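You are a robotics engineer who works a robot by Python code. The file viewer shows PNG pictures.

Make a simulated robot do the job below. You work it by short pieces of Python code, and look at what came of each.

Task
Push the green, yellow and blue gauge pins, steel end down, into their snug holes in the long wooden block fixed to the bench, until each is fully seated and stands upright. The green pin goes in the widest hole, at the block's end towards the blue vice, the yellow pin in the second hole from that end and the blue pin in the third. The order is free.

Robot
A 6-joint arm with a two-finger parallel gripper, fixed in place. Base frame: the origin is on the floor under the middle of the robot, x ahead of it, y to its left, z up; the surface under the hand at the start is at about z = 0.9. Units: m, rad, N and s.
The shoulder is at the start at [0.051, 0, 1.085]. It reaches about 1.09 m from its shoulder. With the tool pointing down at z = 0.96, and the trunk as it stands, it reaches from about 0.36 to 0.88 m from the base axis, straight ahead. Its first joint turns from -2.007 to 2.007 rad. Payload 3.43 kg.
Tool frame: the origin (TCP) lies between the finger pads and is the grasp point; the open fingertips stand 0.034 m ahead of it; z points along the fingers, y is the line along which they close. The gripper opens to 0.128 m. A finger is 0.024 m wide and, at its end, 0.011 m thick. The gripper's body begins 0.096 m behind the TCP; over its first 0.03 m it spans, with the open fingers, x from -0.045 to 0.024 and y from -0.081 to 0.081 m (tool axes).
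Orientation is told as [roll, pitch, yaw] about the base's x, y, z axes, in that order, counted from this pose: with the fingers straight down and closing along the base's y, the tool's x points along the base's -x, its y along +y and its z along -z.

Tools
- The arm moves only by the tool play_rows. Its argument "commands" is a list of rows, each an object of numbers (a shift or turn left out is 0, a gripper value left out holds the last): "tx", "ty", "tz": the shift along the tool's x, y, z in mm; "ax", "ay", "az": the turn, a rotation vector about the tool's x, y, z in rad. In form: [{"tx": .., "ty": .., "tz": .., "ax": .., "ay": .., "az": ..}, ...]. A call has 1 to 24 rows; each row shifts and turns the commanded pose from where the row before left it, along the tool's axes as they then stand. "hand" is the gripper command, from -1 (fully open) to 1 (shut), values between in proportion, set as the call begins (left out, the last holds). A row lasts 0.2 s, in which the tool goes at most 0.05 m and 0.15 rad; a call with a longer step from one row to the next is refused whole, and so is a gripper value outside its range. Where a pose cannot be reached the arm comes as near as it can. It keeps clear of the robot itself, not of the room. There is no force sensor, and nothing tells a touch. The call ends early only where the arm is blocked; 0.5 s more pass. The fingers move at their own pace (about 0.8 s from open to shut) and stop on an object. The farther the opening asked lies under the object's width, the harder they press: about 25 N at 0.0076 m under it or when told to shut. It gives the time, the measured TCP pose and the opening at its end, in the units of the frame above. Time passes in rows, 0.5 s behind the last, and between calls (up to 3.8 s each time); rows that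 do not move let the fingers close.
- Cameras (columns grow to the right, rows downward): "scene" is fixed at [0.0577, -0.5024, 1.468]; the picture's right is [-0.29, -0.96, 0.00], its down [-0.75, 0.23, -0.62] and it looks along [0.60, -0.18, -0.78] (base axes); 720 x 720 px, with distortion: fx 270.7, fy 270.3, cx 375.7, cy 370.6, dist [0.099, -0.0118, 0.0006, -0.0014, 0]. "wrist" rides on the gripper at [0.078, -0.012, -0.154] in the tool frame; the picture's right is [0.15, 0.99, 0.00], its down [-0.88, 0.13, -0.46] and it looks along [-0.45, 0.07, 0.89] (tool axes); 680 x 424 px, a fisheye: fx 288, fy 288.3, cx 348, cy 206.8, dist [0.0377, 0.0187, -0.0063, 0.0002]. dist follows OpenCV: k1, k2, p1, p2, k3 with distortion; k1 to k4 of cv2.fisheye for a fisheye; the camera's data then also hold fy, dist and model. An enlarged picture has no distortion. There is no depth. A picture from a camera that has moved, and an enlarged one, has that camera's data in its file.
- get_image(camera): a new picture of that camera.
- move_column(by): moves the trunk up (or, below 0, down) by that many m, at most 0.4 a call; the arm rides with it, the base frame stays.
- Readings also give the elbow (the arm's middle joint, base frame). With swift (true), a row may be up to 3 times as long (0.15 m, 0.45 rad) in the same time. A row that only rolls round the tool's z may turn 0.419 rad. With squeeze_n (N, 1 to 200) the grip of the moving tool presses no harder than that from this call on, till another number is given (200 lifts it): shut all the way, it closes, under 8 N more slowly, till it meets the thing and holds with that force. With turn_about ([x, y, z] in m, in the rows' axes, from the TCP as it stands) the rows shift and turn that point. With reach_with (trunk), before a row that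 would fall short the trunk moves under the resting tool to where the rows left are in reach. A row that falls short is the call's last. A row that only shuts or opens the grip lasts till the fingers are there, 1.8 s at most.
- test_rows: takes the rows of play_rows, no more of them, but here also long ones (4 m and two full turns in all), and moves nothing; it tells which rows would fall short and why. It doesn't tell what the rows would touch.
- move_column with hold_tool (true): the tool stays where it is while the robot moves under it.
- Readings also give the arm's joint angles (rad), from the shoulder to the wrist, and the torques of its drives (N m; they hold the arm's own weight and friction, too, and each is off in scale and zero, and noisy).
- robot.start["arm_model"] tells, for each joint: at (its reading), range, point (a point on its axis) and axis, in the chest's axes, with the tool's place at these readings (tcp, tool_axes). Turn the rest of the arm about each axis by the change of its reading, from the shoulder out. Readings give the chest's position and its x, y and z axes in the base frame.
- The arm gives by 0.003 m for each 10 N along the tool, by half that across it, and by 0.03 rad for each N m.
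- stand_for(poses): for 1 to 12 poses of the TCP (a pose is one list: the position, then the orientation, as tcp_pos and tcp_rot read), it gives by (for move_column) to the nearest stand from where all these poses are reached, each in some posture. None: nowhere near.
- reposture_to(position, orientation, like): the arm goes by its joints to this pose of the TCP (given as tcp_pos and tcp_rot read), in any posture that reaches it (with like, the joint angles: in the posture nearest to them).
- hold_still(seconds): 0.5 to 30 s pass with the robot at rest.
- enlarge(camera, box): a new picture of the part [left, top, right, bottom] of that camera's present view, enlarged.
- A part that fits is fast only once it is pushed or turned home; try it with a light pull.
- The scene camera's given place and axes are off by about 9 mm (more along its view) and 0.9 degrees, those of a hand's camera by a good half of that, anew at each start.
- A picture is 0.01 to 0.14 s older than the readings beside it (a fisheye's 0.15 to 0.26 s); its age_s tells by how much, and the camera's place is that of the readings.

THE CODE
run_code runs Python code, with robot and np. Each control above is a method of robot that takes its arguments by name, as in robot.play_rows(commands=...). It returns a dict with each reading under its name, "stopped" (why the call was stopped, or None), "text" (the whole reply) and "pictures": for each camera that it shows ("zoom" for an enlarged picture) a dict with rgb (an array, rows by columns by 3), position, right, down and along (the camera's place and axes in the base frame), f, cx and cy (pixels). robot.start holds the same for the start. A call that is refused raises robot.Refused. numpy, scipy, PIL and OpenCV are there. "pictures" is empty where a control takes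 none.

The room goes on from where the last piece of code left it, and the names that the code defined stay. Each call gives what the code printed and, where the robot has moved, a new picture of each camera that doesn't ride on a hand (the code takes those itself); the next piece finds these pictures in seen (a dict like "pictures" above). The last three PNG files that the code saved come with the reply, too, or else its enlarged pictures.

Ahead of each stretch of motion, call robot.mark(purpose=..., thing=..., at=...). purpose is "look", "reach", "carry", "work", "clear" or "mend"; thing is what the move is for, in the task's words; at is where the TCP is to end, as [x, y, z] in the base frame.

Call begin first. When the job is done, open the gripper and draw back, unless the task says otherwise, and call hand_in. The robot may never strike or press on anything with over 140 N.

Request:
begin()

```text
The code runs in /workdir/runs/start0.
t: 0.0
tcp_pos: [0.3014, -0.4811, 1.1455]
tcp_rot: [0.001, 0.0, 0.0]
finger_gap: 0.1278
joint angles: [1.087, 0.215, 0.0, 1.667, 0.0, 1.26, -1.087]
joint torques: [1.1, -12.4, 0.55, -14.58, -0.04, -0.11, -0.03]
elbow: [0.1123, -0.1122, 1.4891]
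trunk travel left (down, up): [-0.6, 0.19]
chest position: [0.0509, -0.0009, 1.0848]
chest axes: [[1.0, -0.0002, 0.0], [0.0002, 1.0, 0.0001], [0.0, -0.0001, 1.0]]
at 0 s; pictures: scene
```

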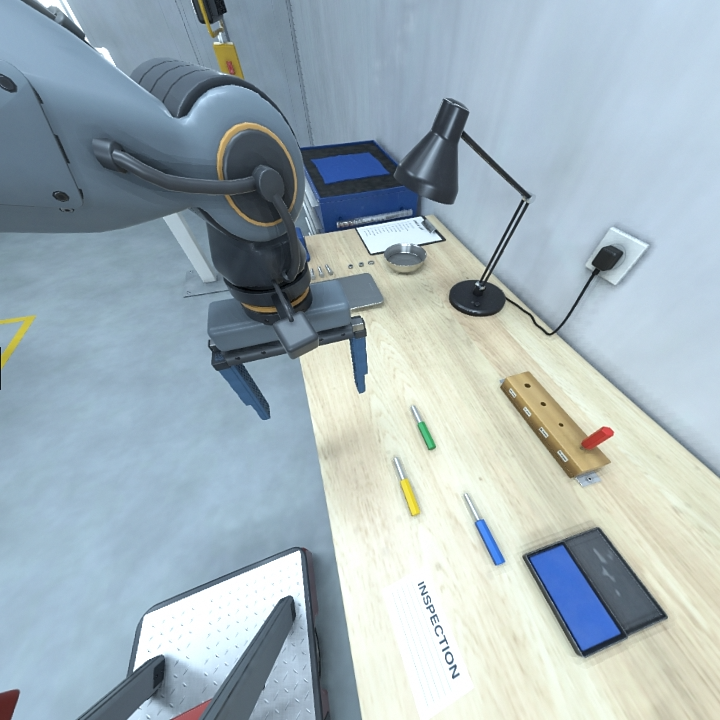

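```python
import numpy as np, cv2
from PIL import Image
print({k:(v if k not in('pictures',) else {c:{kk:vv for kk,vv in p.items() if kk!='rgb'} for c,p in v.items()}) for k,v in robot.start.items()})
r=robot.enlarge(camera='scene',box=[480,350,640,510]); zb=r['pictures']['zoom']; Image.fromarray(zb['rgb']).save('zb.png'); print(r['text']); print({k:v for k,v in zb.items() if k!='rgb'})
r=robot.enlarge(camera='scene',box=[360,390,540,570]); zp=r['pictures']['zoom']; Image.fromarray(zp['rgb']).save('zp.png');print({k:v for k,v in zp.items() if k!='rgb'})
r=robot.get_image(camera='wrist'); w0=r['pictures']['wrist']; Image.fromarray(w0['rgb']).save('w0.png'); print(r['text']); print({k:v for k,v in w0.items() if k!='rgb'})
```

```text
{'stopped': None, 'text': 't: 0.0\ntcp_pos: [0.3014, -0.4811, 1.1455]\ntcp_rot: [0.001, 0.0, 0.0]\nfinger_gap: 0.1278\njoint angles: [1.087, 0.215, 0.0, 1.667, 0.0, 1.26, -1.087]\njoint torques: [1.1, -12.4, 0.55, -14.58, -0.04, -0.11, -0.03]\nelbow: [0.1123, -0.1122, 1.4891]\ntrunk travel left (down, up): [-0.6, 0.19]\nchest position: [0.0509, -0.0009, 1.0848]\nchest axes: [[1.0, -0.0002, 0.0], [0.0002, 1.0, 0.0001], [0.0, -0.0001, 1.0]]', 't': 0.0, 'tcp_pos': [0.3014, -0.4811, 1.1455], 'tcp_rot': [0.001, 0.0, 0.0], 'finger_gap': 0.1278, 'joint angles': [1.087, 0.215, 0.0, 1.667, 0.0, 1.26, -1.087], 'joint torques': [1.1, -12.4, 0.55, -14.58, -0.04, -0.11, -0.03], 'elbow': [0.1123, -0.1122, 1.4891], 'trunk travel left (down, up)': [-0.6, 0.19], 'chest position': [0.0509, -0.0009, 1.0848], 'chest axes': [[1.0, -0.0002, 0.0], [0.0002, 1.0, 0.0001], [0.0, -0.0001, 1.0]], 'pictures': {'scene': {'position': array([ 0.0577, -0.5024,  1.468 ]), 'right': array([-0.2939, -0.9558,  0.    ]), 'down': array([-0.7462,  0.2295, -0.6249]), 'along': array([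 0.5973, -0.1837, -0.7807]), 'f': 270.7, 'cx': 375.7, 'cy': 370.6, 'fy': 270.3, 'dist': array([ 0.099 , -0.0118,  0.0006, -0.0014,  0.    ]), 'model': 'radial', 'age_s': 0.033}, 'wrist': {'position': array([ 0.2248, -0.492 ,  1.2994]), 'right': array([-1.465e-01,  9.892e-01, -2.000e-04]), 'down': array([0.8804, 0.1305, 0.4559]), 'along': array([ 0.451 ,  0.0666, -0.89  ]), 'f': 288.0, 'cx': 348.0, 'cy': 206.8, 'fy': 288.3, 'dist': array([ 0.0377,  0.0187, -0.0063,  0.0002]), 'model': 'fisheye', 'age_s': 0.224}}, 'arm_model': {'at': [1.08734, 0.21485, 0.0, 1.66731, 0.0, 1.25926, -1.08717], 'range': [[-1.95477, 1.95477], [-0.31416, 2.70526], [0.0, 0.0], [0.03491, 2.56563], [-2.86234, 2.86234], [-2.00713, 2.00713], [-3.00197, 3.00197]], 'point': [[0.0, 0.0001, -0.0999], [0.0, 0.0001, 0.0001], [0.0125, -0.0237, 0.1232], [0.0603, -0.1147, 0.4016], [0.1256, -0.2391, 0.3996], [0.2519, -0.4798, 0.3121], [0.2519, -0.4798, 0.2421]], 'axis': [[0.0, -0.0001, -1.0], [0.8854, 0.4648, 0.0], [0.0, 0.0, 0.0], [0.8854, 0.4648, 0.0], [0.4424, -0.8428, -0.3064], [0.8854, 0.4648, -0.0001], [0.0, -0.0001, -1.0]], 'slides': [False, False, False, False, False, False, False], 'tcp': [0.2519, -0.4799, 0.0611], 'tool_axes': [[-1.0, 0.0002, 0.0], [0.0002, 1.0, -0.0001], [0.0, -0.0001, -1.0]]}}
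4.64 times; it has an f, cx and cy of its own
{'position': array([ 0.0577, -0.5024,  1.468 ]), 'right': array([-0.2939, -0.9558,  0.    ]), 'down': array([-0.7462,  0.2295, -0.6249]), 'along': array([ 0.5973, -0.1837, -0.7807]), 'f': 1257.1, 'cx': -447.3, 'cy': 94.5, 'age_s': 0.033}
{'position': array([ 0.0577, -0.5024,  1.468 ]), 'right': array([-0.2939, -0.9558,  0.    ]), 'down': array([-0.7462,  0.2295, -0.6249]), 'along': array([ 0.5973, -0.1837, -0.7807]), 'f': 1113.5, 'cx': 64.4, 'cy': -70.7, 'age_s': 0.033}
taken
{'position': array([ 0.2248, -0.492 ,  1.2994]), 'right': array([-1.465e-01,  9.892e-01, -2.000e-04]), 'down': array([0.8804, 0.1305, 0.4559]), 'along': array([ 0.451 ,  0.0666, -0.89  ]), 'f': 288.0, 'cx': 348.0, 'cy': 206.8, 'fy': 288.3, 'dist': array([ 0.0377,  0.0187, -0.0063,  0.0002]), 'model': 'fisheye', 'age_s': 0.224}
at 0 s; pictures: zb.png, zp.png, w0.png
```

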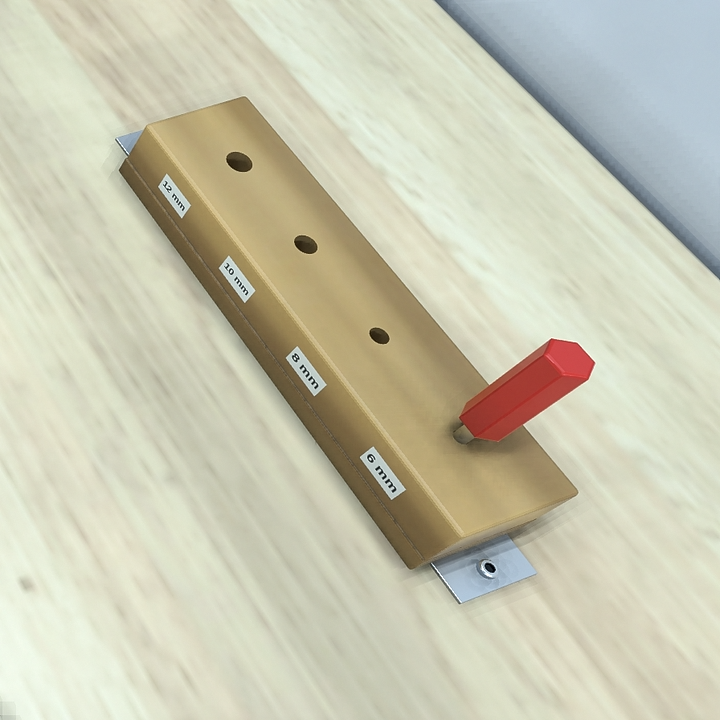

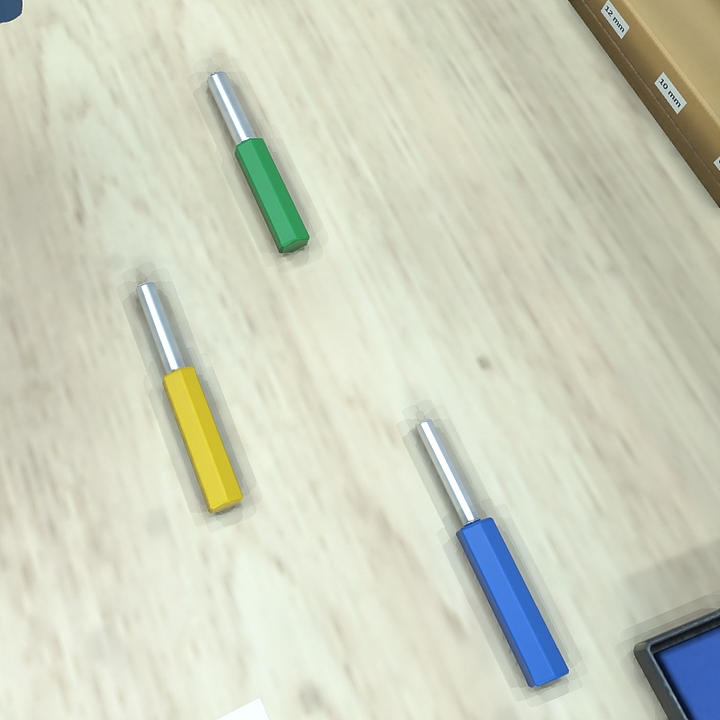

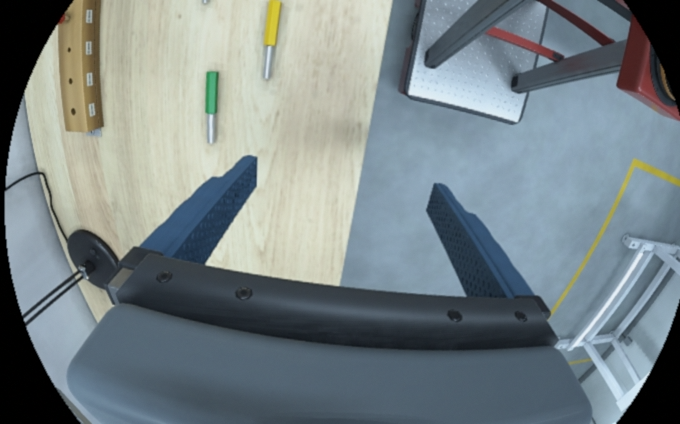

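```python
from scipy.spatial.transform import Rotation as Rot
def ray(p,u,v):
    m=p.get('model')
    if m=='fisheye':
        K=np.array([[p['f'],0,p['cx']],[0,p['fy'],p['cy']],[0,0,1.]])
        xy=cv2.fisheye.undistortPoints(np.array([[[u,v]]],float),K,np.array(p['dist'],float))[0,0]
    elif m=='radial':
        K=np.array([[p['f'],0,p['cx']],[0,p['fy'],p['cy']],[0,0,1.]])
        xy=cv2.undistortPointsIter(np.array([[[u,v]]],float),K,np.array(p['dist'],float),None,None,(3,100,1e-10))[0,0]
    else:
        xy=np.array([(u-p['cx'])/p['f'],(v-p['cy'])/p.get('fy',p['f'])])
    d=xy[0]*np.array(p['right'])+xy[1]*np.array(p['down'])+np.array(p['along'])
    return np.array(p['position'],float),d/np.linalg.norm(d)
def onz(p,u,v,z):
    o,d=ray(p,u,v); return o+d*(z-o[2])/d[2]
def proj(p,X):
    X=np.array(X,float)-np.array(p['position']); c=np.array([X@p['right'],X@p['down'],X@p['along']])
    m=p.get('model'); x,y=c[0]/c[2],c[1]/c[2]
    if m=='fisheye':
        r=np.hypot(c[0],c[1]); th=np.arctan2(r,c[2]); k=p['dist']; td=th*(1+k[0]*th**2+k[1]*th**4+k[2]*th**6+k[3]*th**8)
        x,y=c[0]/r*td,c[1]/r*td
    elif m=='radial':
        k1,k2,p1,p2,k3=p['dist']; r2=x*x+y*y; s=1+k1*r2+k2*r2*r2+k3*r2**3
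        x,y=x*s+2*p1*x*y+p2*(r2+2*x*x),y*s+p1*(r2+2*y*y)+2*p2*x*y
    return np.array([x*p['f']+p['cx'],y*p.get('fy',p['f'])+p['cy']])
def tri(rs):
    A=np.zeros((3,3));b=np.zeros(3)
    for o,d in rs:
        M=np.eye(3)-np.outer(d,d);A+=M;b+=M@o
    X=np.linalg.solve(A,b); return X,[np.linalg.norm(np.cross(X-o,d)) for o,d in rs]
np.set_printoptions(precision=4,suppress=True,linewidth=150)
for n,pts in dict(g=[(216,73),(250,141),(293,246)],y=[(146,284),(179,371),(226,507)],b=[(426,421),(475,521),(549,680)]).items():
    P=[onz(zp,u,v,0.908) for u,v in pts]; print(n,*P,np.linalg.norm(P[1]-P[0]),np.linalg.norm(P[2]-P[1]))
for z in (0.93,0.94,0.95):
  print(z,[onz(zb,u,v,z) for u,v in [(239,161),(305,244),(379,335),(462,433)]])
def zoom(cam,box,name=None):
    r=robot.enlarge(camera=cam,box=[int(round(x)) for x in box]); z=r['pictures']['zoom']
    if name: Image.fromarray(z['rgb']).save(name)
    return z
wz1=zoom('wrist',[30,0,170,140],'a.png'); wz2=zoom('wrist',[160,0,310,150],'b.png'); sz=zoom('scene',[270,140,450,320],'c.png')
print({k:v for k,v in wz1.items() if k!='rgb'},wz1['rgb'].shape)
```

```text
g [ 0.3574 -0.6872  0.908 ] [ 0.3107 -0.6888  0.908 ] [ 0.2474 -0.6862  0.908 ] 0.04669961459492764 0.06335257965885896
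y [ 0.2509 -0.6056  0.908 ] [ 0.2053 -0.6064  0.908 ] [ 0.1426 -0.6055  0.908 ] 0.04566237456840427 0.06268016609344648
b [ 0.149  -0.7105  0.908 ] [ 0.1042 -0.7108  0.908 ] [ 0.042  -0.7097  0.908 ] 0.04484117463986778 0.06220421892175915
0.93 [array([ 0.3204, -0.9608,  0.93  ]), array([ 0.267 , -0.9607,  0.93  ]), array([ 0.2139, -0.9614,  0.93  ]), array([ 0.1619, -0.9635,  0.93  ])]
0.94 [array([ 0.3155, -0.9523,  0.94  ]), array([ 0.2631, -0.9522,  0.94  ]), array([ 0.211 , -0.9529,  0.94  ]), array([ 0.16  , -0.9549,  0.94  ])]
0.95 [array([ 0.3107, -0.9438,  0.95  ]), array([ 0.2592, -0.9437,  0.95  ]), array([ 0.2081, -0.9443,  0.95  ]), array([ 0.158 , -0.9463,  0.95  ])]
{'position': array([ 0.2248, -0.492 ,  1.2994]), 'right': array([-0.1465,  0.9892, -0.0002]), 'down': array([0.8804, 0.1305, 0.4559]), 'along': array([ 0.451 ,  0.0666, -0.89  ]), 'f': 362.0, 'cx': 776.0, 'cy': 776.0, 'age_s': 0.224} (680, 680, 3)
at 0 s; pictures: a.png, b.png, c.png
```

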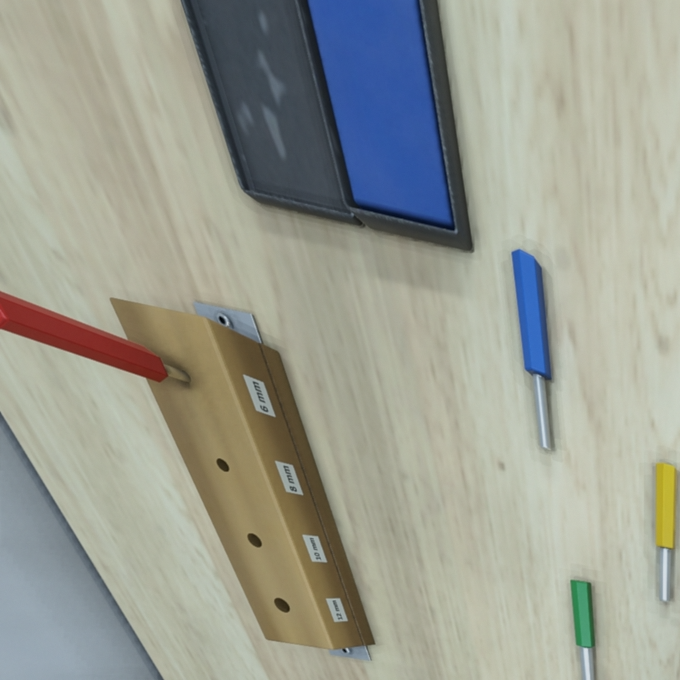

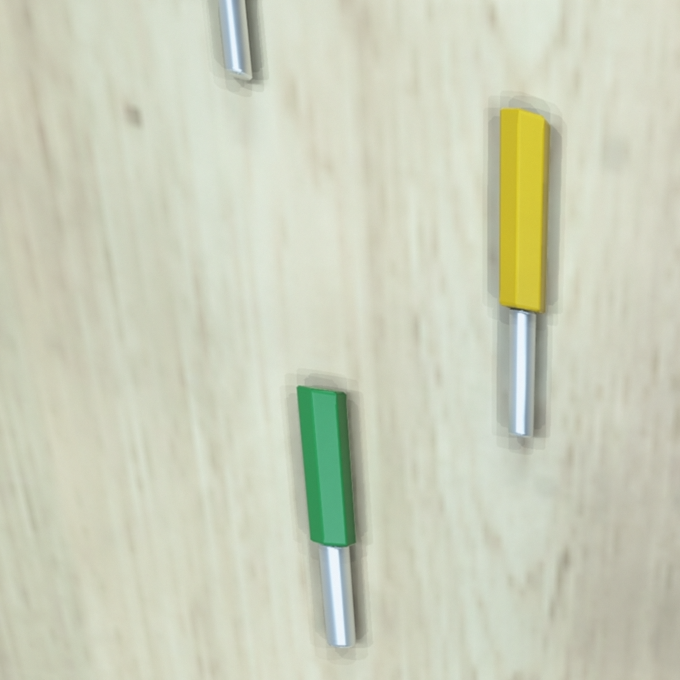

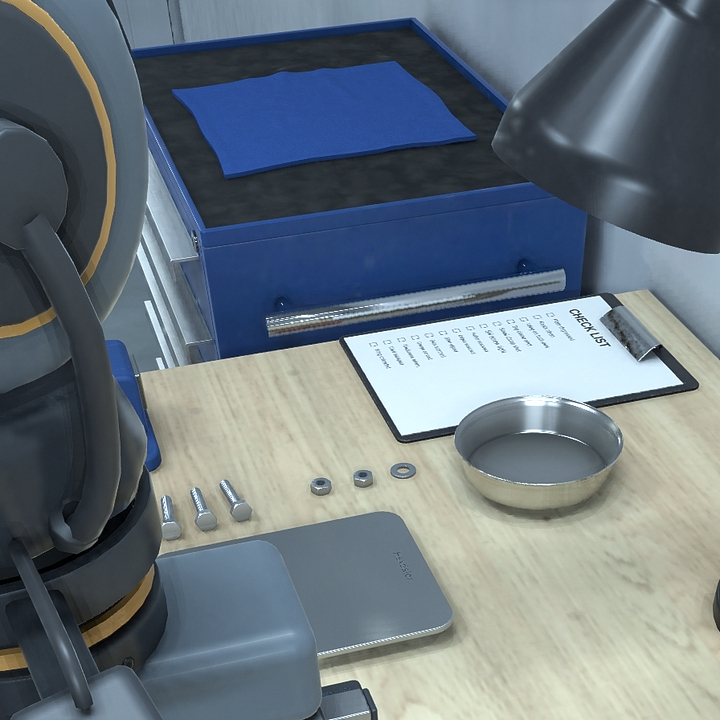

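```python
fz1=zoom('wrist',[150,120,290,260],'a.png'); fz2=zoom('scene',[200,300,400,440],'b.png'); lz=zoom('wrist',[10,215,130,335],'c.png')
s0=robot.start['pictures']['scene']
print('lamp base',onz(s0,477,298,0.91),onz(w0,90,260,0.91))
for u,v in [(527,552),(598,528),(667,617),(583,655)]: print('pad',onz(s0,u,v,0.915))
for u,v in [(435,215),(715,475),(305,370),(357,715)]: print('bench',onz(s0,u,v,0.9))
# triangulations
for n,a,b in [('h12',(239,161),(282,605)),('h10',(305,244),(254,540)),('h8',(379,335),(222.5,465))]:
    print(n,tri([ray(zb,*a),ray(wz1,*b)]))
for n,a,b in [('gtip',(216,73),(341,643)),('ytip',(146,284),(520,433)),('btip',(426,421),(239,74))]:
    print(n,tri([ray(zp,*a),ray(wz2,*b)]))
```

```text
lamp base [ 0.6794 -1.0422  0.91  ] [ 0.6454 -1.0309  0.91  ]
pad [ 0.0438 -0.7578  0.915 ]
pad [ 0.0425 -0.893   0.915 ]
pad [-0.0663 -0.8953  0.915 ]
pad [-0.0676 -0.755   0.915 ]
bench [ 1.3076 -1.1792  0.9   ]
bench [ 0.0617 -1.1762  0.9   ]
bench [ 0.5498 -0.4561  0.9   ]
bench [-0.0333 -0.4504  0.9   ]
h12 (array([ 0.309 , -0.9464,  0.9357]), [np.float64(0.009347886832371241), np.float64(0.009347886832371189)])
h10 (array([ 0.2575, -0.9468,  0.9353]), [np.float64(0.008989362323311113), np.float64(0.008989362323311047)])
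h8 (array([ 0.2062, -0.9488,  0.9334]), [np.float64(0.009009710514768444), np.float64(0.009009710514768657)])
gtip (array([ 0.3471, -0.6784,  0.9195]), [np.float64(0.005625215176932623), np.float64(0.005625215176932862)])
ytip (array([ 0.2494, -0.602 ,  0.9083]), [np.float64(0.0036828604275454375), np.float64(0.0036828604275456864)])
btip (array([ 0.1483, -0.7087,  0.8968]), [np.float64(0.006049678511421273), np.float64(0.006049678511421407)])
at 0 s; pictures: a.png, b.png, c.png
```

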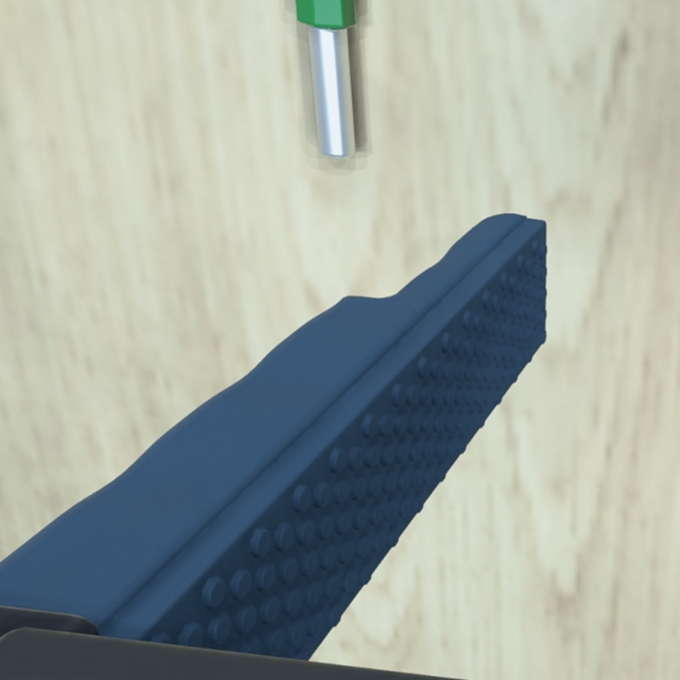

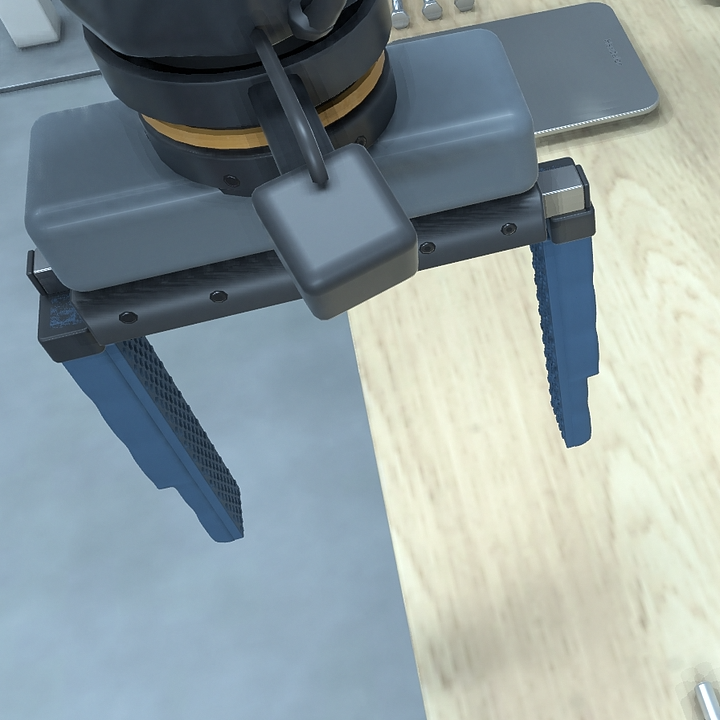

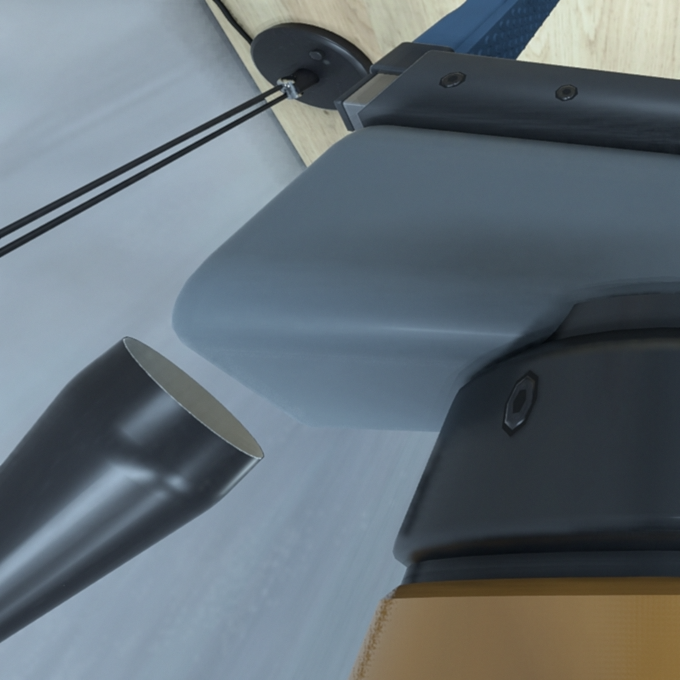

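```python
print('shade',tri([ray(s0,425,190),ray(lz,194,398)]), 'lamp joint',tri([ray(s0,481,285),ray(lz,290,88)]))
am=robot.start['arm_model']
Q0=np.array(am['at']); PT=np.array(am['point']); AX=np.array(am['axis']); RNG=np.array(am['range'])
TCP0=np.array(am['tcp']); TA0=np.array(am['tool_axes']).T
CH=np.array(robot.start['chest position'])
JI=[0,1,3,4,5,6]
def fk(q,ch=None,pts=False):
    ch=CH if ch is None else ch
    R=np.eye(3); t=np.zeros(3); P=[]
    for i in JI:
        a=AX[i]/np.linalg.norm(AX[i]); Ri=Rot.from_rotvec(a*(q[i]-Q0[i])).as_matrix()
        P.append(R@PT[i]+t+ch)
        t=R@(PT[i]-Ri@PT[i])+t; R=R@Ri
    if pts: return R@TCP0+t+ch,R@TA0,P
    return R@TCP0+t+ch,R@TA0
RD=np.diag([-1.,1,-1])
def R_of(rpy): return Rot.from_euler('xyz',rpy).as_matrix()@RD
def rpy_of(R): return Rot.from_matrix(R@RD).as_euler('xyz')
from scipy.optimize import least_squares
def ik(p,R,q0,ch=None):
    def f(x):
        q=np.zeros(7);q[JI]=x; pp,RR=fk(q,ch)
        return np.r_[pp-p,0.3*Rot.from_matrix(RR@R.T).as_rotvec()]
    s=least_squares(f,np.array(q0)[JI]); q=np.zeros(7);q[JI]=s.x
    return q,np.linalg.norm(s.fun)
def Rpick(alpha,yaw=0):
    a=np.radians(alpha); d=np.array([np.cos(yaw),np.sin(yaw),0]); n=np.array([0,0,-1.])
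    z=np.cos(a)*d+np.sin(a)*n; x=-np.sin(a)*d+np.cos(a)*n
    return np.c_[x,np.cross(z,x),z]
def Rins(alpha,az):
    a=np.radians(alpha); az=np.radians(az); d=np.array([0,0,-1.]); n=np.array([np.cos(az),np.sin(az),0])
    z=np.cos(a)*d+np.sin(a)*n; x=-np.sin(a)*d+np.cos(a)*n
    return np.c_[x,np.cross(z,x),z]
from scipy.spatial.transform import Slerp
def simpath(q,poses,n=12,ch=None,verbose=True):
    p0,R0=fk(q,ch); out=[]
    for p1,R1 in poses:
        sl=Slerp([0,1],Rot.from_matrix([R0,R1]))
        for s in np.linspace(0,1,n+1)[1:]:
            q,e=ik(p0+(p1-p0)*s,sl(s).as_matrix(),q,ch); out.append(np.r_[q[JI],e])
        p0,R0=p1,R1
    return q,np.array(out)
pins0={'b':np.array([0.073,-0.71,0.908]),'y':np.array([0.174,-0.606,0.908]),'g':np.array([0.279,-0.687,0.908])}
holes0={'b':np.array([0.208,-0.95,0.94]),'y':np.array([0.26,-0.95,0.94]),'g':np.array([0.312,-0.95,0.94])}
for az in (-105,-115,-125):
  for k in 'byg':
    Rp=Rpick(70); Ri=Rins(70,az)
    pp=pins0[k]-Rp[:,2]*0.027; pi_=holes0[k]+[0,0,0.085]-Ri[:,2]*0.027
    q,o=simpath(Q0,[(pp,Rp),(pp+[0,0,0.1],Rp)],4)
    q,o2=simpath(q,[(pi_,Ri),(pi_-[0,0,0.045],Ri)],10)
    print(az,k,'pick',o[3].round(2),'\n    above',o2[9].round(2),'seated',o2[-1].round(2),'maxstep',np.abs(np.diff(o2[:,:6],axis=0)).max().round(2),'wrist',fk(q,pts=True)[2][4])
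```

```text
shade (array([ 0.6891, -0.8176,  1.2262]), [np.float64(0.00967927247733053), np.float64(0.009679272477330832)]) lamp joint (array([ 0.6801, -1.0472,  0.9403]), [np.float64(0.013919031409509952), np.float64(0.013919031409509702)])
-105 b pick [ 1.67  0.8   1.3   0.39  1.11 -1.86  0.  ] 
    above [ 1.26  0.91  1.23 -1.83  0.56 -1.05  0.  ] seated [ 1.26  0.97  1.24 -1.93  0.58 -0.94  0.  ] maxstep 0.33 wrist [ 0.2755 -0.6976  1.0751]
-105 y pick [ 1.52  0.57  1.72  0.46  0.89 -1.82  0.  ] 
    above [ 1.19  0.95  1.14 -1.72  0.6  -1.15  0.  ] seated [ 1.19  1.01  1.15 -1.8   0.61 -1.04  0.  ] maxstep 0.27 wrist [ 0.3275 -0.6976  1.0751]
-105 g pick [ 1.38  0.77  1.36  0.42  0.98 -1.61  0.  ] 
    above [ 1.13  1.01  1.03 -1.6   0.65 -1.25  0.  ] seated [ 1.13  1.07  1.04 -1.68  0.66 -1.15  0.  ] maxstep 0.28 wrist [ 0.3795 -0.6976  1.0751]
-115 b pick [ 1.67  0.8   1.3   0.39  1.11 -1.86  0.  ] 
    above [ 1.21  0.98  1.08 -1.59  0.74 -1.21  0.  ] seated [ 1.21  1.04  1.09 -1.66  0.74 -1.12  0.  ] maxstep 0.25 wrist [ 0.3183 -0.7132  1.0751]
-115 y pick [ 1.52  0.57  1.72  0.46  0.89 -1.82  0.  ] 
    above [ 1.15  1.04  0.97 -1.5   0.79 -1.29  0.  ] seated [ 1.15  1.1   0.97 -1.56  0.79 -1.21  0.  ] maxstep 0.21 wrist [ 0.3703 -0.7132  1.0751]
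-115 g pick [ 1.38  0.77  1.36  0.42  0.98 -1.61  0.  ] 
    above [ 1.09  1.12  0.81 -1.41  0.86 -1.39  0.  ] seated [ 1.09  1.17  0.82 -1.47  0.85 -1.31  0.  ] maxstep 0.21 wrist [ 0.4223 -0.7132  1.0751]
-125 b pick [ 1.67  0.8   1.3   0.39  1.11 -1.86  0.  ] 
    above [ 1.18  1.1   0.86 -1.41  0.93 -1.34  0.  ] seated [ 1.18  1.15  0.87 -1.46  0.93 -1.27  0.  ] maxstep 0.2 wrist [ 0.3578 -0.736   1.0751]
-125 y pick [ 1.52  0.57  1.72  0.46  0.89 -1.82  0.  ] 
    above [ 1.12  1.19  0.68 -1.34  1.01 -1.43  0.  ] seated [ 1.12  1.24  0.69 -1.38  0.99 -1.36  0.  ] maxstep 0.18 wrist [ 0.4098 -0.736   1.0751]
-125 g pick [ 1.38  0.77  1.36  0.42  0.98 -1.61  0.  ] 
    above [ 1.06  1.38  0.29 -1.23  1.11 -1.63  0.  ] seated [ 1.06  1.42  0.32 -1.26  1.09 -1.56  0.  ] maxstep 0.18 wrist [ 0.4618 -0.736   1.0751]
at 0 s; pictures: none, as the robot has not moved
```

```python
import time
t0=time.time()
state={'p':np.array(robot.start['tcp_pos']),'R':R_of(robot.start['tcp_rot']),'r':robot.start}
views=[]   # wrist views: dict(p,R,tiles)
def tiles(cam,us,vs,w):
    return [zoom(cam,[u,v,u+w,v+w]) for u in us for v in vs]
ST=tiles('scene',[310,440,570],[300,435,570],150)
views.append(dict(p=state['p'].copy(),R=state['R'].copy(),tiles=tiles('wrist',[40,150,260],[0,100,190],120)))
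fing_w=[zoom('wrist',[205,130,295,220],'a.png'),zoom('wrist',[400,155,490,245],'b.png')]
fing_s=[zoom('scene',[200,340,320,460]),zoom('scene',[290,300,410,420])]
Image.fromarray(np.hstack([f['rgb'] for f in fing_s])).save('c.png')
print(time.time()-t0,[ (t['f'],t['rgb'].shape) for t in views[0]['tiles']])
print([(f['f'],f['cx'],f['cy']) for f in fing_w+fing_s])
```

```text
19.436009168624878 [(379.9, (680, 680, 3)), (696.3, (680, 680, 3)), (702.0, (680, 680, 3)), (978.1, (680, 680, 3)), (1212.7, (680, 680, 3)), (1219.6, (680, 680, 3)), (1208.0, (680, 680, 3)), (1531.2, (680, 680, 3)), (1535.9, (680, 680, 3))]
[(1879.1, 1029.1, 569.4), (1919.3, -350.0, 390.0), (1643.1, 1038.6, 184.9), (1632.8, 512.1, 423.1)]
at 0 s; pictures: a.png, b.png, c.png
```

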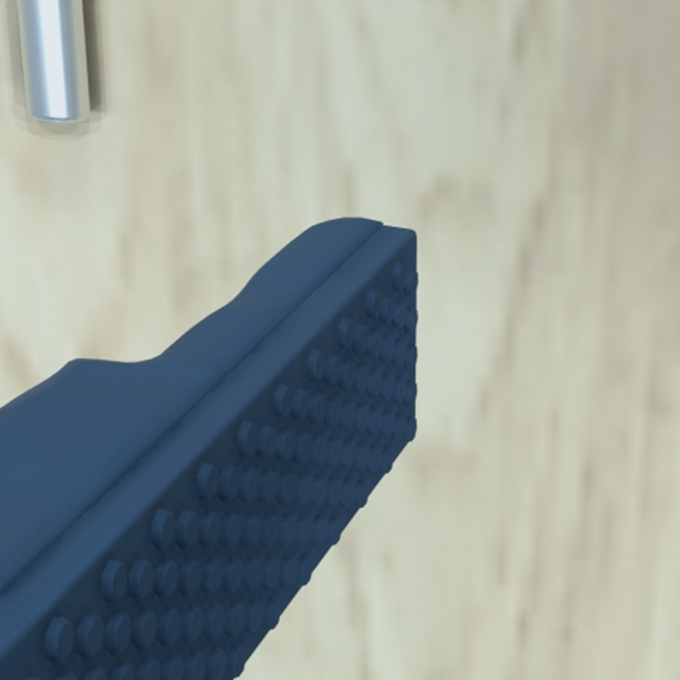

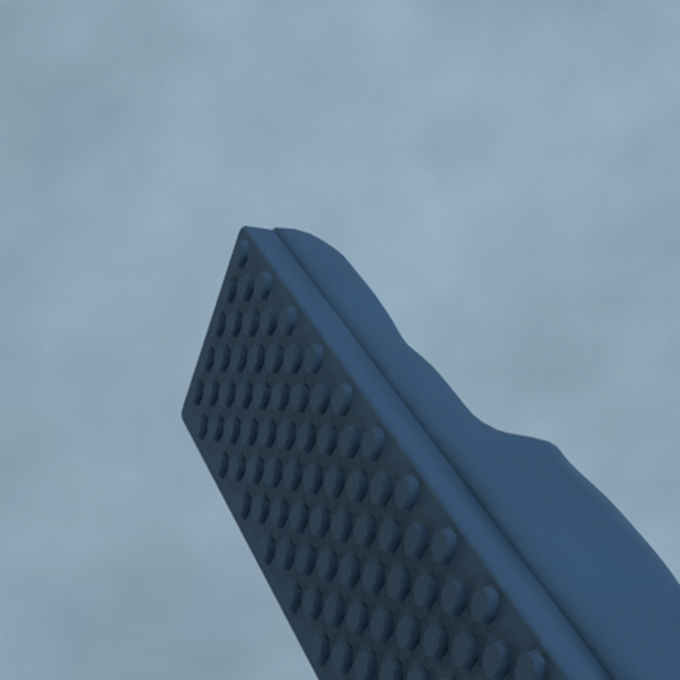

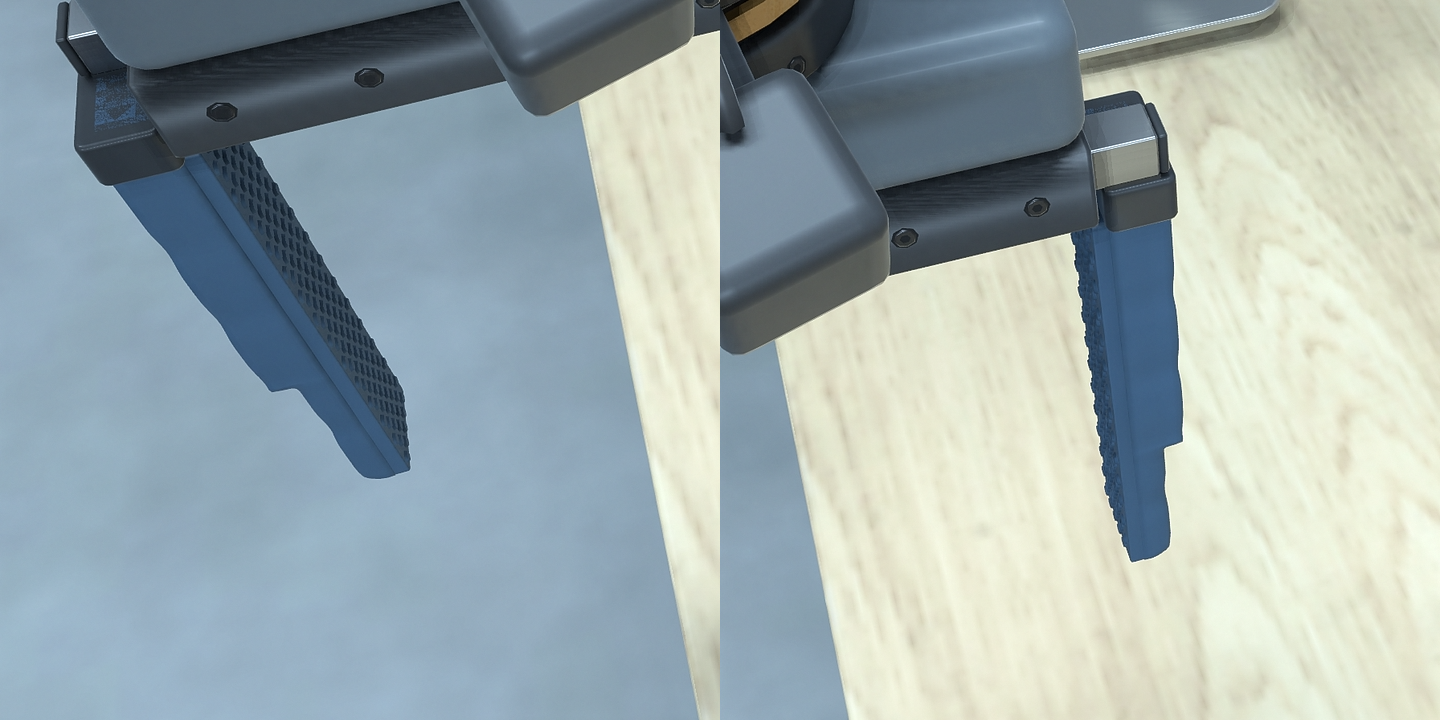

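```python
# camera models: corrections applied on nominal poses
W_R0=R_of(robot.start['tcp_rot']); W_p0=np.array(robot.start['tcp_pos'])
def camR(p):
    M=np.c_[p['right'],p['down'],p['along']]; U,_,V=np.linalg.svd(M); return U@V
HE_R=W_R0.T@camR(w0); HE_t=W_R0.T@(np.array(w0['position'])-W_p0); print(HE_t,HE_R)
SC_R=camR(s0); SC_t=np.array(s0['position'])
cal=dict(s=np.zeros(6),w=np.zeros(6),z=0.9)
def spose(c=None):
    c=cal['s'] if c is None else c
    return SC_t+c[:3],Rot.from_rotvec(c[3:]).as_matrix()@SC_R
def wpose(p,R,c=None):
    c=cal['w'] if c is None else c
    return p+R@(HE_t+c[:3]),R@Rot.from_rotvec(c[3:]).as_matrix()@HE_R
def setpose(pic,tR):
    q=dict(pic); t,R=tR; q['position']=t; q['right'],q['down'],q['along']=R.T; return q
def S(pic): return setpose(pic,spose())
def Wp(pic,v): return setpose(pic,wpose(v['p'],v['R']))
def nrm(pic,u,v): return np.array([(u-pic['cx'])/pic['f'],(v-pic['cy'])/pic['f']])
def ortho(tl,tR,z,x0=-0.1,x1=0.6,y0=-1.12,y1=-0.46,res=0.0005):
    xs=np.arange(x0,x1,res); ys=np.arange(y0,y1,res); X,Y=np.meshgrid(xs,ys)
    P=np.stack([X,Y,np.full_like(X,z)],-1)-tR[0]; C=P@tR[1]
    zz=np.where(C[...,2]>1e-3,C[...,2],np.nan); a=C[...,0]/zz; b=C[...,1]/zz
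    out=np.zeros(X.shape+(3,),np.uint8); best=np.zeros(X.shape)
    for t in tl:
        u=np.nan_to_num(a*t['f']+t['cx'],nan=-9).astype(np.float32); v=np.nan_to_num(b*t['f']+t['cy'],nan=-9).astype(np.float32); h,w=t['rgb'].shape[:2]
        m=(u>2)&(v>2)&(u<w-3)&(v<h-3)&(t['f']>best)
        im=cv2.remap(t['rgb'],u,v,cv2.INTER_LINEAR); out[m]=im[m]; best[m]=t['f']
    return out,(x0,y0,res)
oS,G=ortho(ST,spose(),0.9); oW,_=ortho(views[0]['tiles'],wpose(views[0]['p'],views[0]['R']),0.9)
Image.fromarray(np.hstack([oS,oW])[::-1]).resize((1400,660)).save('a.png')
scr=[zoom('wrist',[140,235,270,335]),zoom('wrist',[430,265,550,365])]
Image.fromarray(scr[0]['rgb']).save('b.png');Image.fromarray(scr[1]['rgb']).save('c.png')
```

```text
[ 0.0766 -0.0107 -0.1539] [[ 0.1465 -0.8804 -0.451 ]
 [ 0.9892  0.1309  0.0657]
 [ 0.0012 -0.4558  0.8901]]
at 0 s; pictures: a.png, b.png, c.png
```

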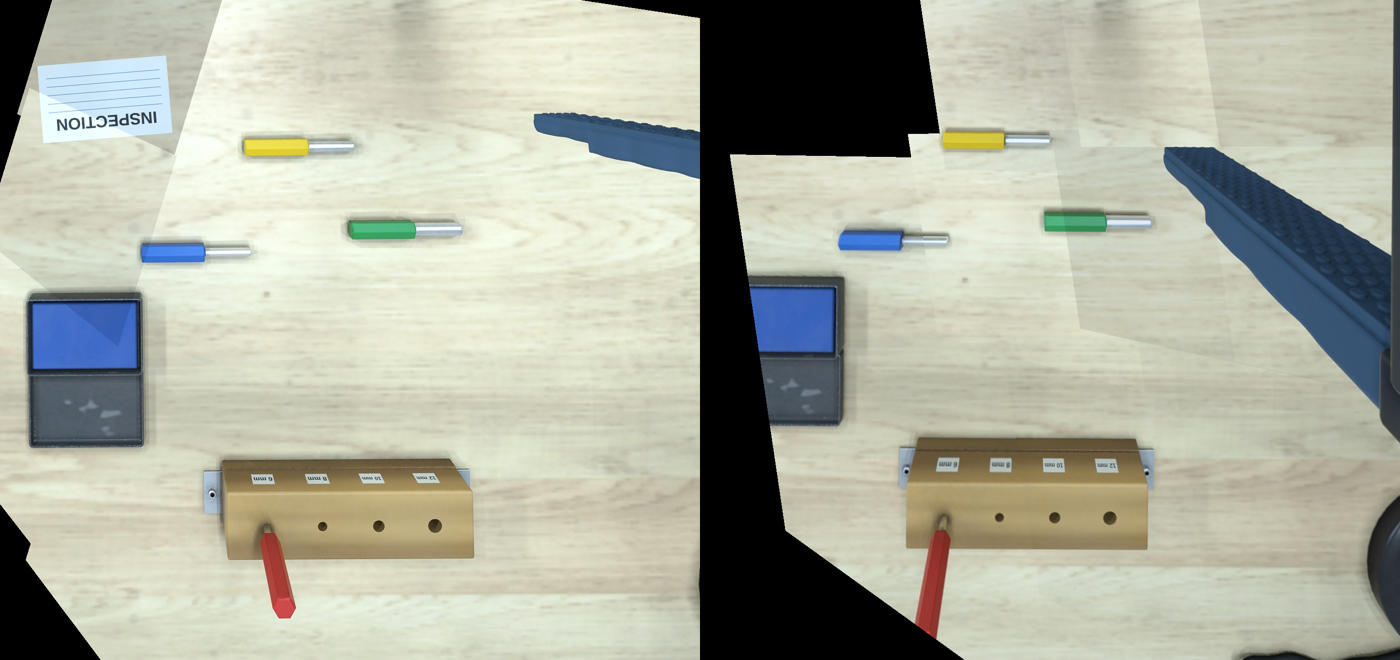

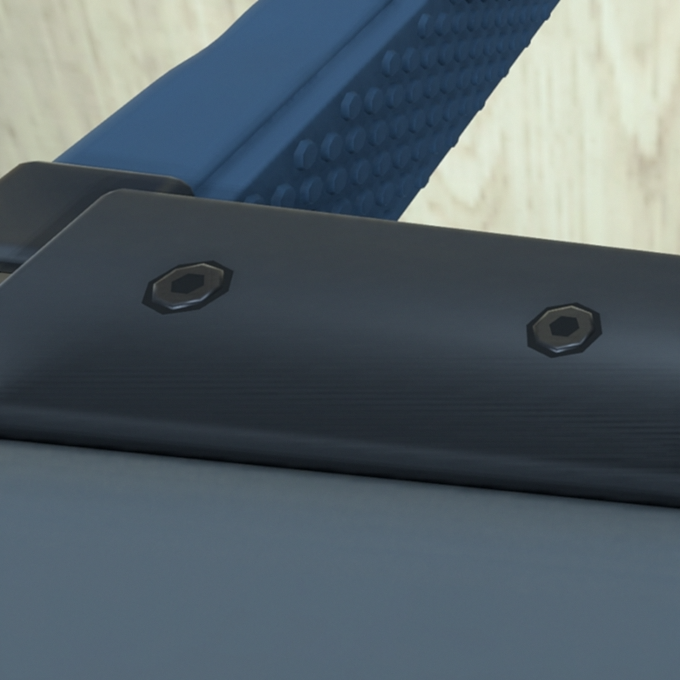

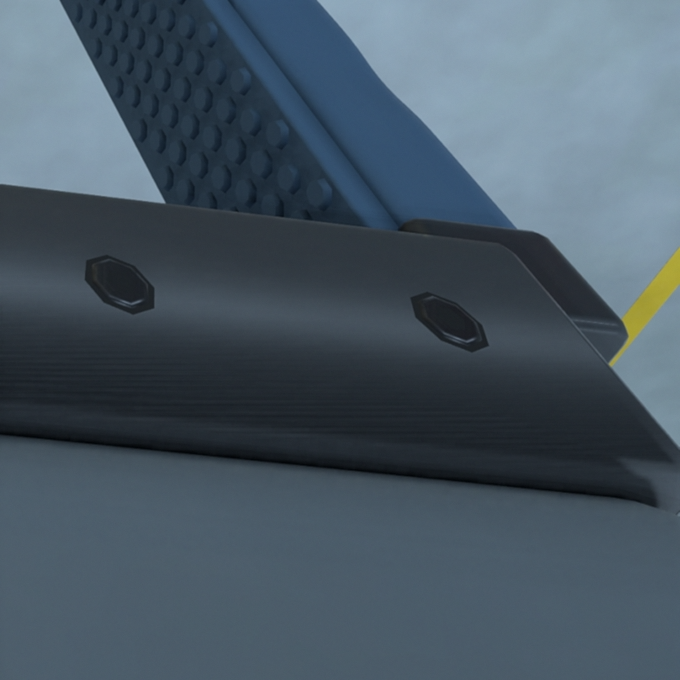

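```python
HE_t=np.array([0.078,-0.012,-0.154]); HE_R=RD.T@camR(w0)
def mkview(tl):
    return dict(t=np.array(tl[0]['position'],float),R=camR(tl[0]),tiles=tl)
views=[mkview(views[0]['tiles'])]
def toolpose(v):
    R=v['R']@HE_R.T; return v['t']-R@HE_t,R
def wpose(v,c=None):
    c=cal['w'] if c is None else c
    return v['t']+v['R']@c[:3], v['R']@Rot.from_rotvec(c[3:]).as_matrix()
def Wp(pic): return setpose(pic,wpose(dict(t=np.array(pic['position'],float),R=camR(pic))))
def ortho(tl,tR,z,x0=-0.1,x1=0.6,y0=-1.12,y1=-0.46,res=0.0005,hp=True):
    xs=np.arange(x0,x1,res); ys=np.arange(y0,y1,res); X,Y=np.meshgrid(xs,ys)
    P=np.stack([X,Y,np.full_like(X,z)],-1)-tR[0]; C=P@tR[1]
    zz=np.where(C[...,2]>1e-3,C[...,2],np.nan); a=C[...,0]/zz; b=C[...,1]/zz
    out=np.zeros(X.shape+(3,),np.uint8); best=np.zeros(X.shape); H=np.zeros(X.shape,np.float32); M=np.zeros(X.shape,bool)
    for t in tl:
        u=np.nan_to_num(a*t['f']+t['cx'],nan=-9).clip(-9,9999).astype(np.float32); v=np.nan_to_num(b*t['f']+t['cy'],nan=-9).clip(-9,9999).astype(np.float32); h,w=t['rgb'].shape[:2]
        ins=(u>2)&(v>2)&(u<w-3)&(v<h-3); m=ins&(t['f']>best)
        im=cv2.remap(t['rgb'],u,v,cv2.INTER_LINEAR); out[m]=im[m]; best[m]=t['f']
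        f=im.astype(np.float32); g=f.mean(-1)
        wood=ins&(g>135)&(f[...,0]-f[...,2]>6)&(f[...,0]-f[...,2]<65)
        wood=cv2.erode(cv2.morphologyEx(wood.astype(np.uint8),cv2.MORPH_CLOSE,np.ones((3,3))),np.ones((3,3)))>0
        wf=wood.astype(np.float32); lg=np.log(g+1)*wf
        hh=cv2.GaussianBlur(lg,(0,0),1.2)/(cv2.GaussianBlur(wf,(0,0),1.2)+1e-6)-cv2.GaussianBlur(lg,(0,0),6)/(cv2.GaussianBlur(wf,(0,0),6)+1e-6)
        H[m]=(hh*wf)[m]; M[m]=wood[m]
    M=cv2.erode(cv2.morphologyEx(M.astype(np.uint8),cv2.MORPH_CLOSE,np.ones((7,7))),np.ones((31,31)))>0
    return dict(rgb=out,H=H,M=M,G=(x0,y0,res),z=z,tR=tR)
def match(A,B,h=36,sr=50,step=48,thr=0.6):
    out=[]; x0,y0,res=A['G']; Hh,Ww=A['H'].shape
    for i in range(h+sr,Hh-h-sr,step):
        for j in range(h+sr,Ww-h-sr,step):
            if A['M'][i-h:i+h+1,j-h:j+h+1].mean()<0.97 or not B['M'][i,j]: continue
            c=cv2.matchTemplate(B['H'][i-h-sr:i+h+sr+1,j-h-sr:j+h+sr+1],A['H'][i-h:i+h+1,j-h:j+h+1],cv2.TM_CCOEFF_NORMED)
            a,b=np.unravel_index(c.argmax(),c.shape)
            if c[a,b]<thr or a in(0,2*sr) or b in (0,2*sr): continue
            ii,jj=i+a-sr,j+b-sr
            if B['M'][ii-h:ii+h+1,jj-h:jj+h+1].mean()<0.95: continue
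            da=0.5*(c[a-1,b]-c[a+1,b])/(c[a-1,b]-2*c[a,b]+c[a+1,b]); db=0.5*(c[a,b-1]-c[a,b+1])/(c[a,b-1]-2*c[a,b]+c[a,b+1])
            PA=np.array([x0+j*res,y0+i*res,A['z']]); PB=np.array([x0+(jj+db)*res,y0+(ii+da)*res,B['z']])
            ca=(PA-A['tR'][0])@A['tR'][1]; cb=(PB-B['tR'][0])@B['tR'][1]
            out.append(np.r_[ca/np.linalg.norm(ca),cb/np.linalg.norm(cb),c[a,b],PA[:2],(PB-PA)[:2]])
    return np.array(out).reshape(-1,11)
def cdir(pic,u,v):
    d=np.r_[nrm(pic,u,v),1]; return d/np.linalg.norm(d)
# tool-fixed features: (camera, view index, name, direction)
TF=[('w',0,'m+',cdir(fing_w[0],416,230)),('w',0,'m-',cdir(fing_w[0],416,436)),('w',0,'p+',cdir(fing_w[1],243,225)),('w',0,'p-',cdir(fing_w[1],181,414)),
    ('s',0,'p+',cdir(fing_s[0],411,470)),('s',0,'p-',cdir(fing_s[0],405,394)),('s',0,'m+',cdir(fing_s[1],411,562)),
    ('s',0,'s1',cdir(fing_s[0],222,112)),('s',0,'s2',cdir(fing_s[0],369,77)),('s',0,'s3',cdir(fing_s[1],185,238)),('s',0,'s4',cdir(fing_s[1],317,207)),
    ('w',0,'s4',cdir(scr[0],188,287)),('w',0,'s3',cdir(scr[0],564,330)),('w',0,'s2',cdir(scr[1],120,284)),('w',0,'s1',cdir(scr[1],450,322))]
def tfpt(n,g,gap=0.128):
    # g: fingertip dx,dy,dz, screw x,z,y1,y2
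    if n[0]=='s':
        return np.array([g[3],{'1':g[5],'2':g[6],'3':-g[6],'4':-g[5]}[n[1]],g[4]])
    return np.array([(0.012+g[0])*(1 if n[1]=='+' else -1),(gap/2+g[1])*(1 if n[0]=='p' else -1),0.034+g[2]])
MT={}
def hit(tR,d,z):
    D=d@tR[1].T; return tR[0]+D*((z-tR[0][2])/D[:,2])[:,None]
cal['g']=np.array([0,0,0,0.024,-0.09,0.06,0.03]); cal['dv']={}
def vpose(i,cw=None,dv=None):
    dv=cal['dv'].get(i,np.zeros(6)) if dv is None else dv
    v=views[i]; v2=dict(t=v['t']+dv[:3],R=Rot.from_rotvec(dv[3:]).as_matrix()@v['R'])
    return wpose(v2,cw),v2
def solve(sp=0.0003,sr=0.0005,verbose=True):
    nv=len(views)
    def f(x,parts=False):
        cs,cw,z,g=x[:6],x[6:12],x[12],x[13:20]; dv=x[20:].reshape(nv,6)
        P={i:vpose(i,cw,dv[i]) for i in range(nv)}; pose=lambda k: spose(cs) if k=='s' else P[k][0]
        r=[cs[:3]/0.007,cs[3:]/0.011,cw[:3]/0.004,cw[3:]/0.007,[(z-0.9)/0.01],g[:3]/0.0007,(dv[:,:3]/sp).ravel(),(dv[:,3:]/sr).ravel()]
        pr={}
        for (a,b),m in MT.items():
            if len(m)==0: continue
            e=(hit(pose(a),m[:,:3],z)-hit(pose(b),m[:,3:6],z))[:,:2]; pr[(a,b)]=e; r.append((e/[0.0004,0.00025]).ravel())
        et=[]
        for c,i,n,d,*gp in TF:
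            tp,tR=toolpose(P[i][1]); X=tp+tR@tfpt(n,g,*gp); o,Rc=pose('s' if c=='s' else i); q=(X-o)@Rc
            e=q-d*(q@d); et.append(np.linalg.norm(e)); r.append(e/0.0003)
        if parts: return pr,np.array(et)
        return np.concatenate([np.ravel(a) for a in r])
    x0=np.r_[cal['s'],cal['w'],cal['z'],cal['g'],np.concatenate([cal['dv'].get(i,np.zeros(6)) for i in range(nv)])]
    s=least_squares(f,x0,loss='soft_l1',x_scale=0.001); x=s.x
    cal.update(s=x[:6],w=x[6:12],z=x[12],g=x[13:20],dv={i:x[20+6*i:26+6*i] for i in range(nv)})
    if verbose:
        sd=np.sqrt(np.diag(np.linalg.inv(s.jac.T@s.jac)))
        print('s',x[:6]*1e3,'\nw',x[6:12]*1e3,'\nz',x[12],'g',x[13:20]*1e3,'\nsd',(sd[:13]*1e3).round(2))
        for i in range(nv): print('dv',i,(cal['dv'][i]*1e3).round(2))
        pr,et=f(x,True)
        for k,e in pr.items(): print(k,len(e),'med abs mm',np.median(np.abs(e),0)*1e3)
        print('tool feats mm',(et*1e3).round(2))
A=ortho(ST,spose(),0.9); B=ortho(views[0]['tiles'],vpose(0)[0],0.9)
MT[('s',0)]=match(A,B); print(len(MT[('s',0)])); solve()
A=ortho(ST,spose(),cal['z']); B=ortho(views[0]['tiles'],vpose(0)[0],cal['z'])
MT[('s',0)]=match(A,B,sr=10); solve()
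```

```text
199
s [ 14.4261  -2.1361 -17.0433  19.4132   8.9964 -14.018 ] 
w [ 1.9207  0.3969 -0.0293 -1.2273  4.3749 -5.9202] 
z 0.9039802224030834 g [  -0.5863   -0.5366   -0.0404   22.7598 -102.6901   52.1538   28.618 ] 
sd [2.77 0.73 4.02 0.96 1.14 2.1  0.23 0.45 2.42 1.13 1.27 1.8  3.22]
dv 0 [-0.01  0.    0.01  0.14  0.01  0.02]
('s', 0) 199 med abs mm [0.1375 0.131 ]
tool feats mm [0.18 0.29 0.37 0.2  0.24 1.1  0.06 0.14 0.18 0.14 0.13 0.1  0.07 0.06 0.11]
s [ 11.6477  -2.3072 -12.8213  18.9664   9.3283 -14.3948] 
w [ 2.0673  0.6834 -2.2223 -0.6697  3.6757 -5.9282] 
z 0.9010029175985074 g [  -0.4464    0.1726    0.0058   22.8423 -104.1132   52.8205   28.9825] 
sd [2.39 0.68 3.49 0.75 0.77 2.05 0.21 0.41 2.12 0.79 1.13 1.76 2.97]
dv 0 [-0.01  0.    0.01  0.05  0.01  0.01]
('s', 0) 263 med abs mm [0.0507 0.0391]
tool feats mm [0.15 0.29 0.35 0.17 0.23 1.15 0.19 0.14 0.2  0.15 0.15 0.15 0.17 0.14 0.11]
at 0 s; pictures: none, as the robot has not moved
```

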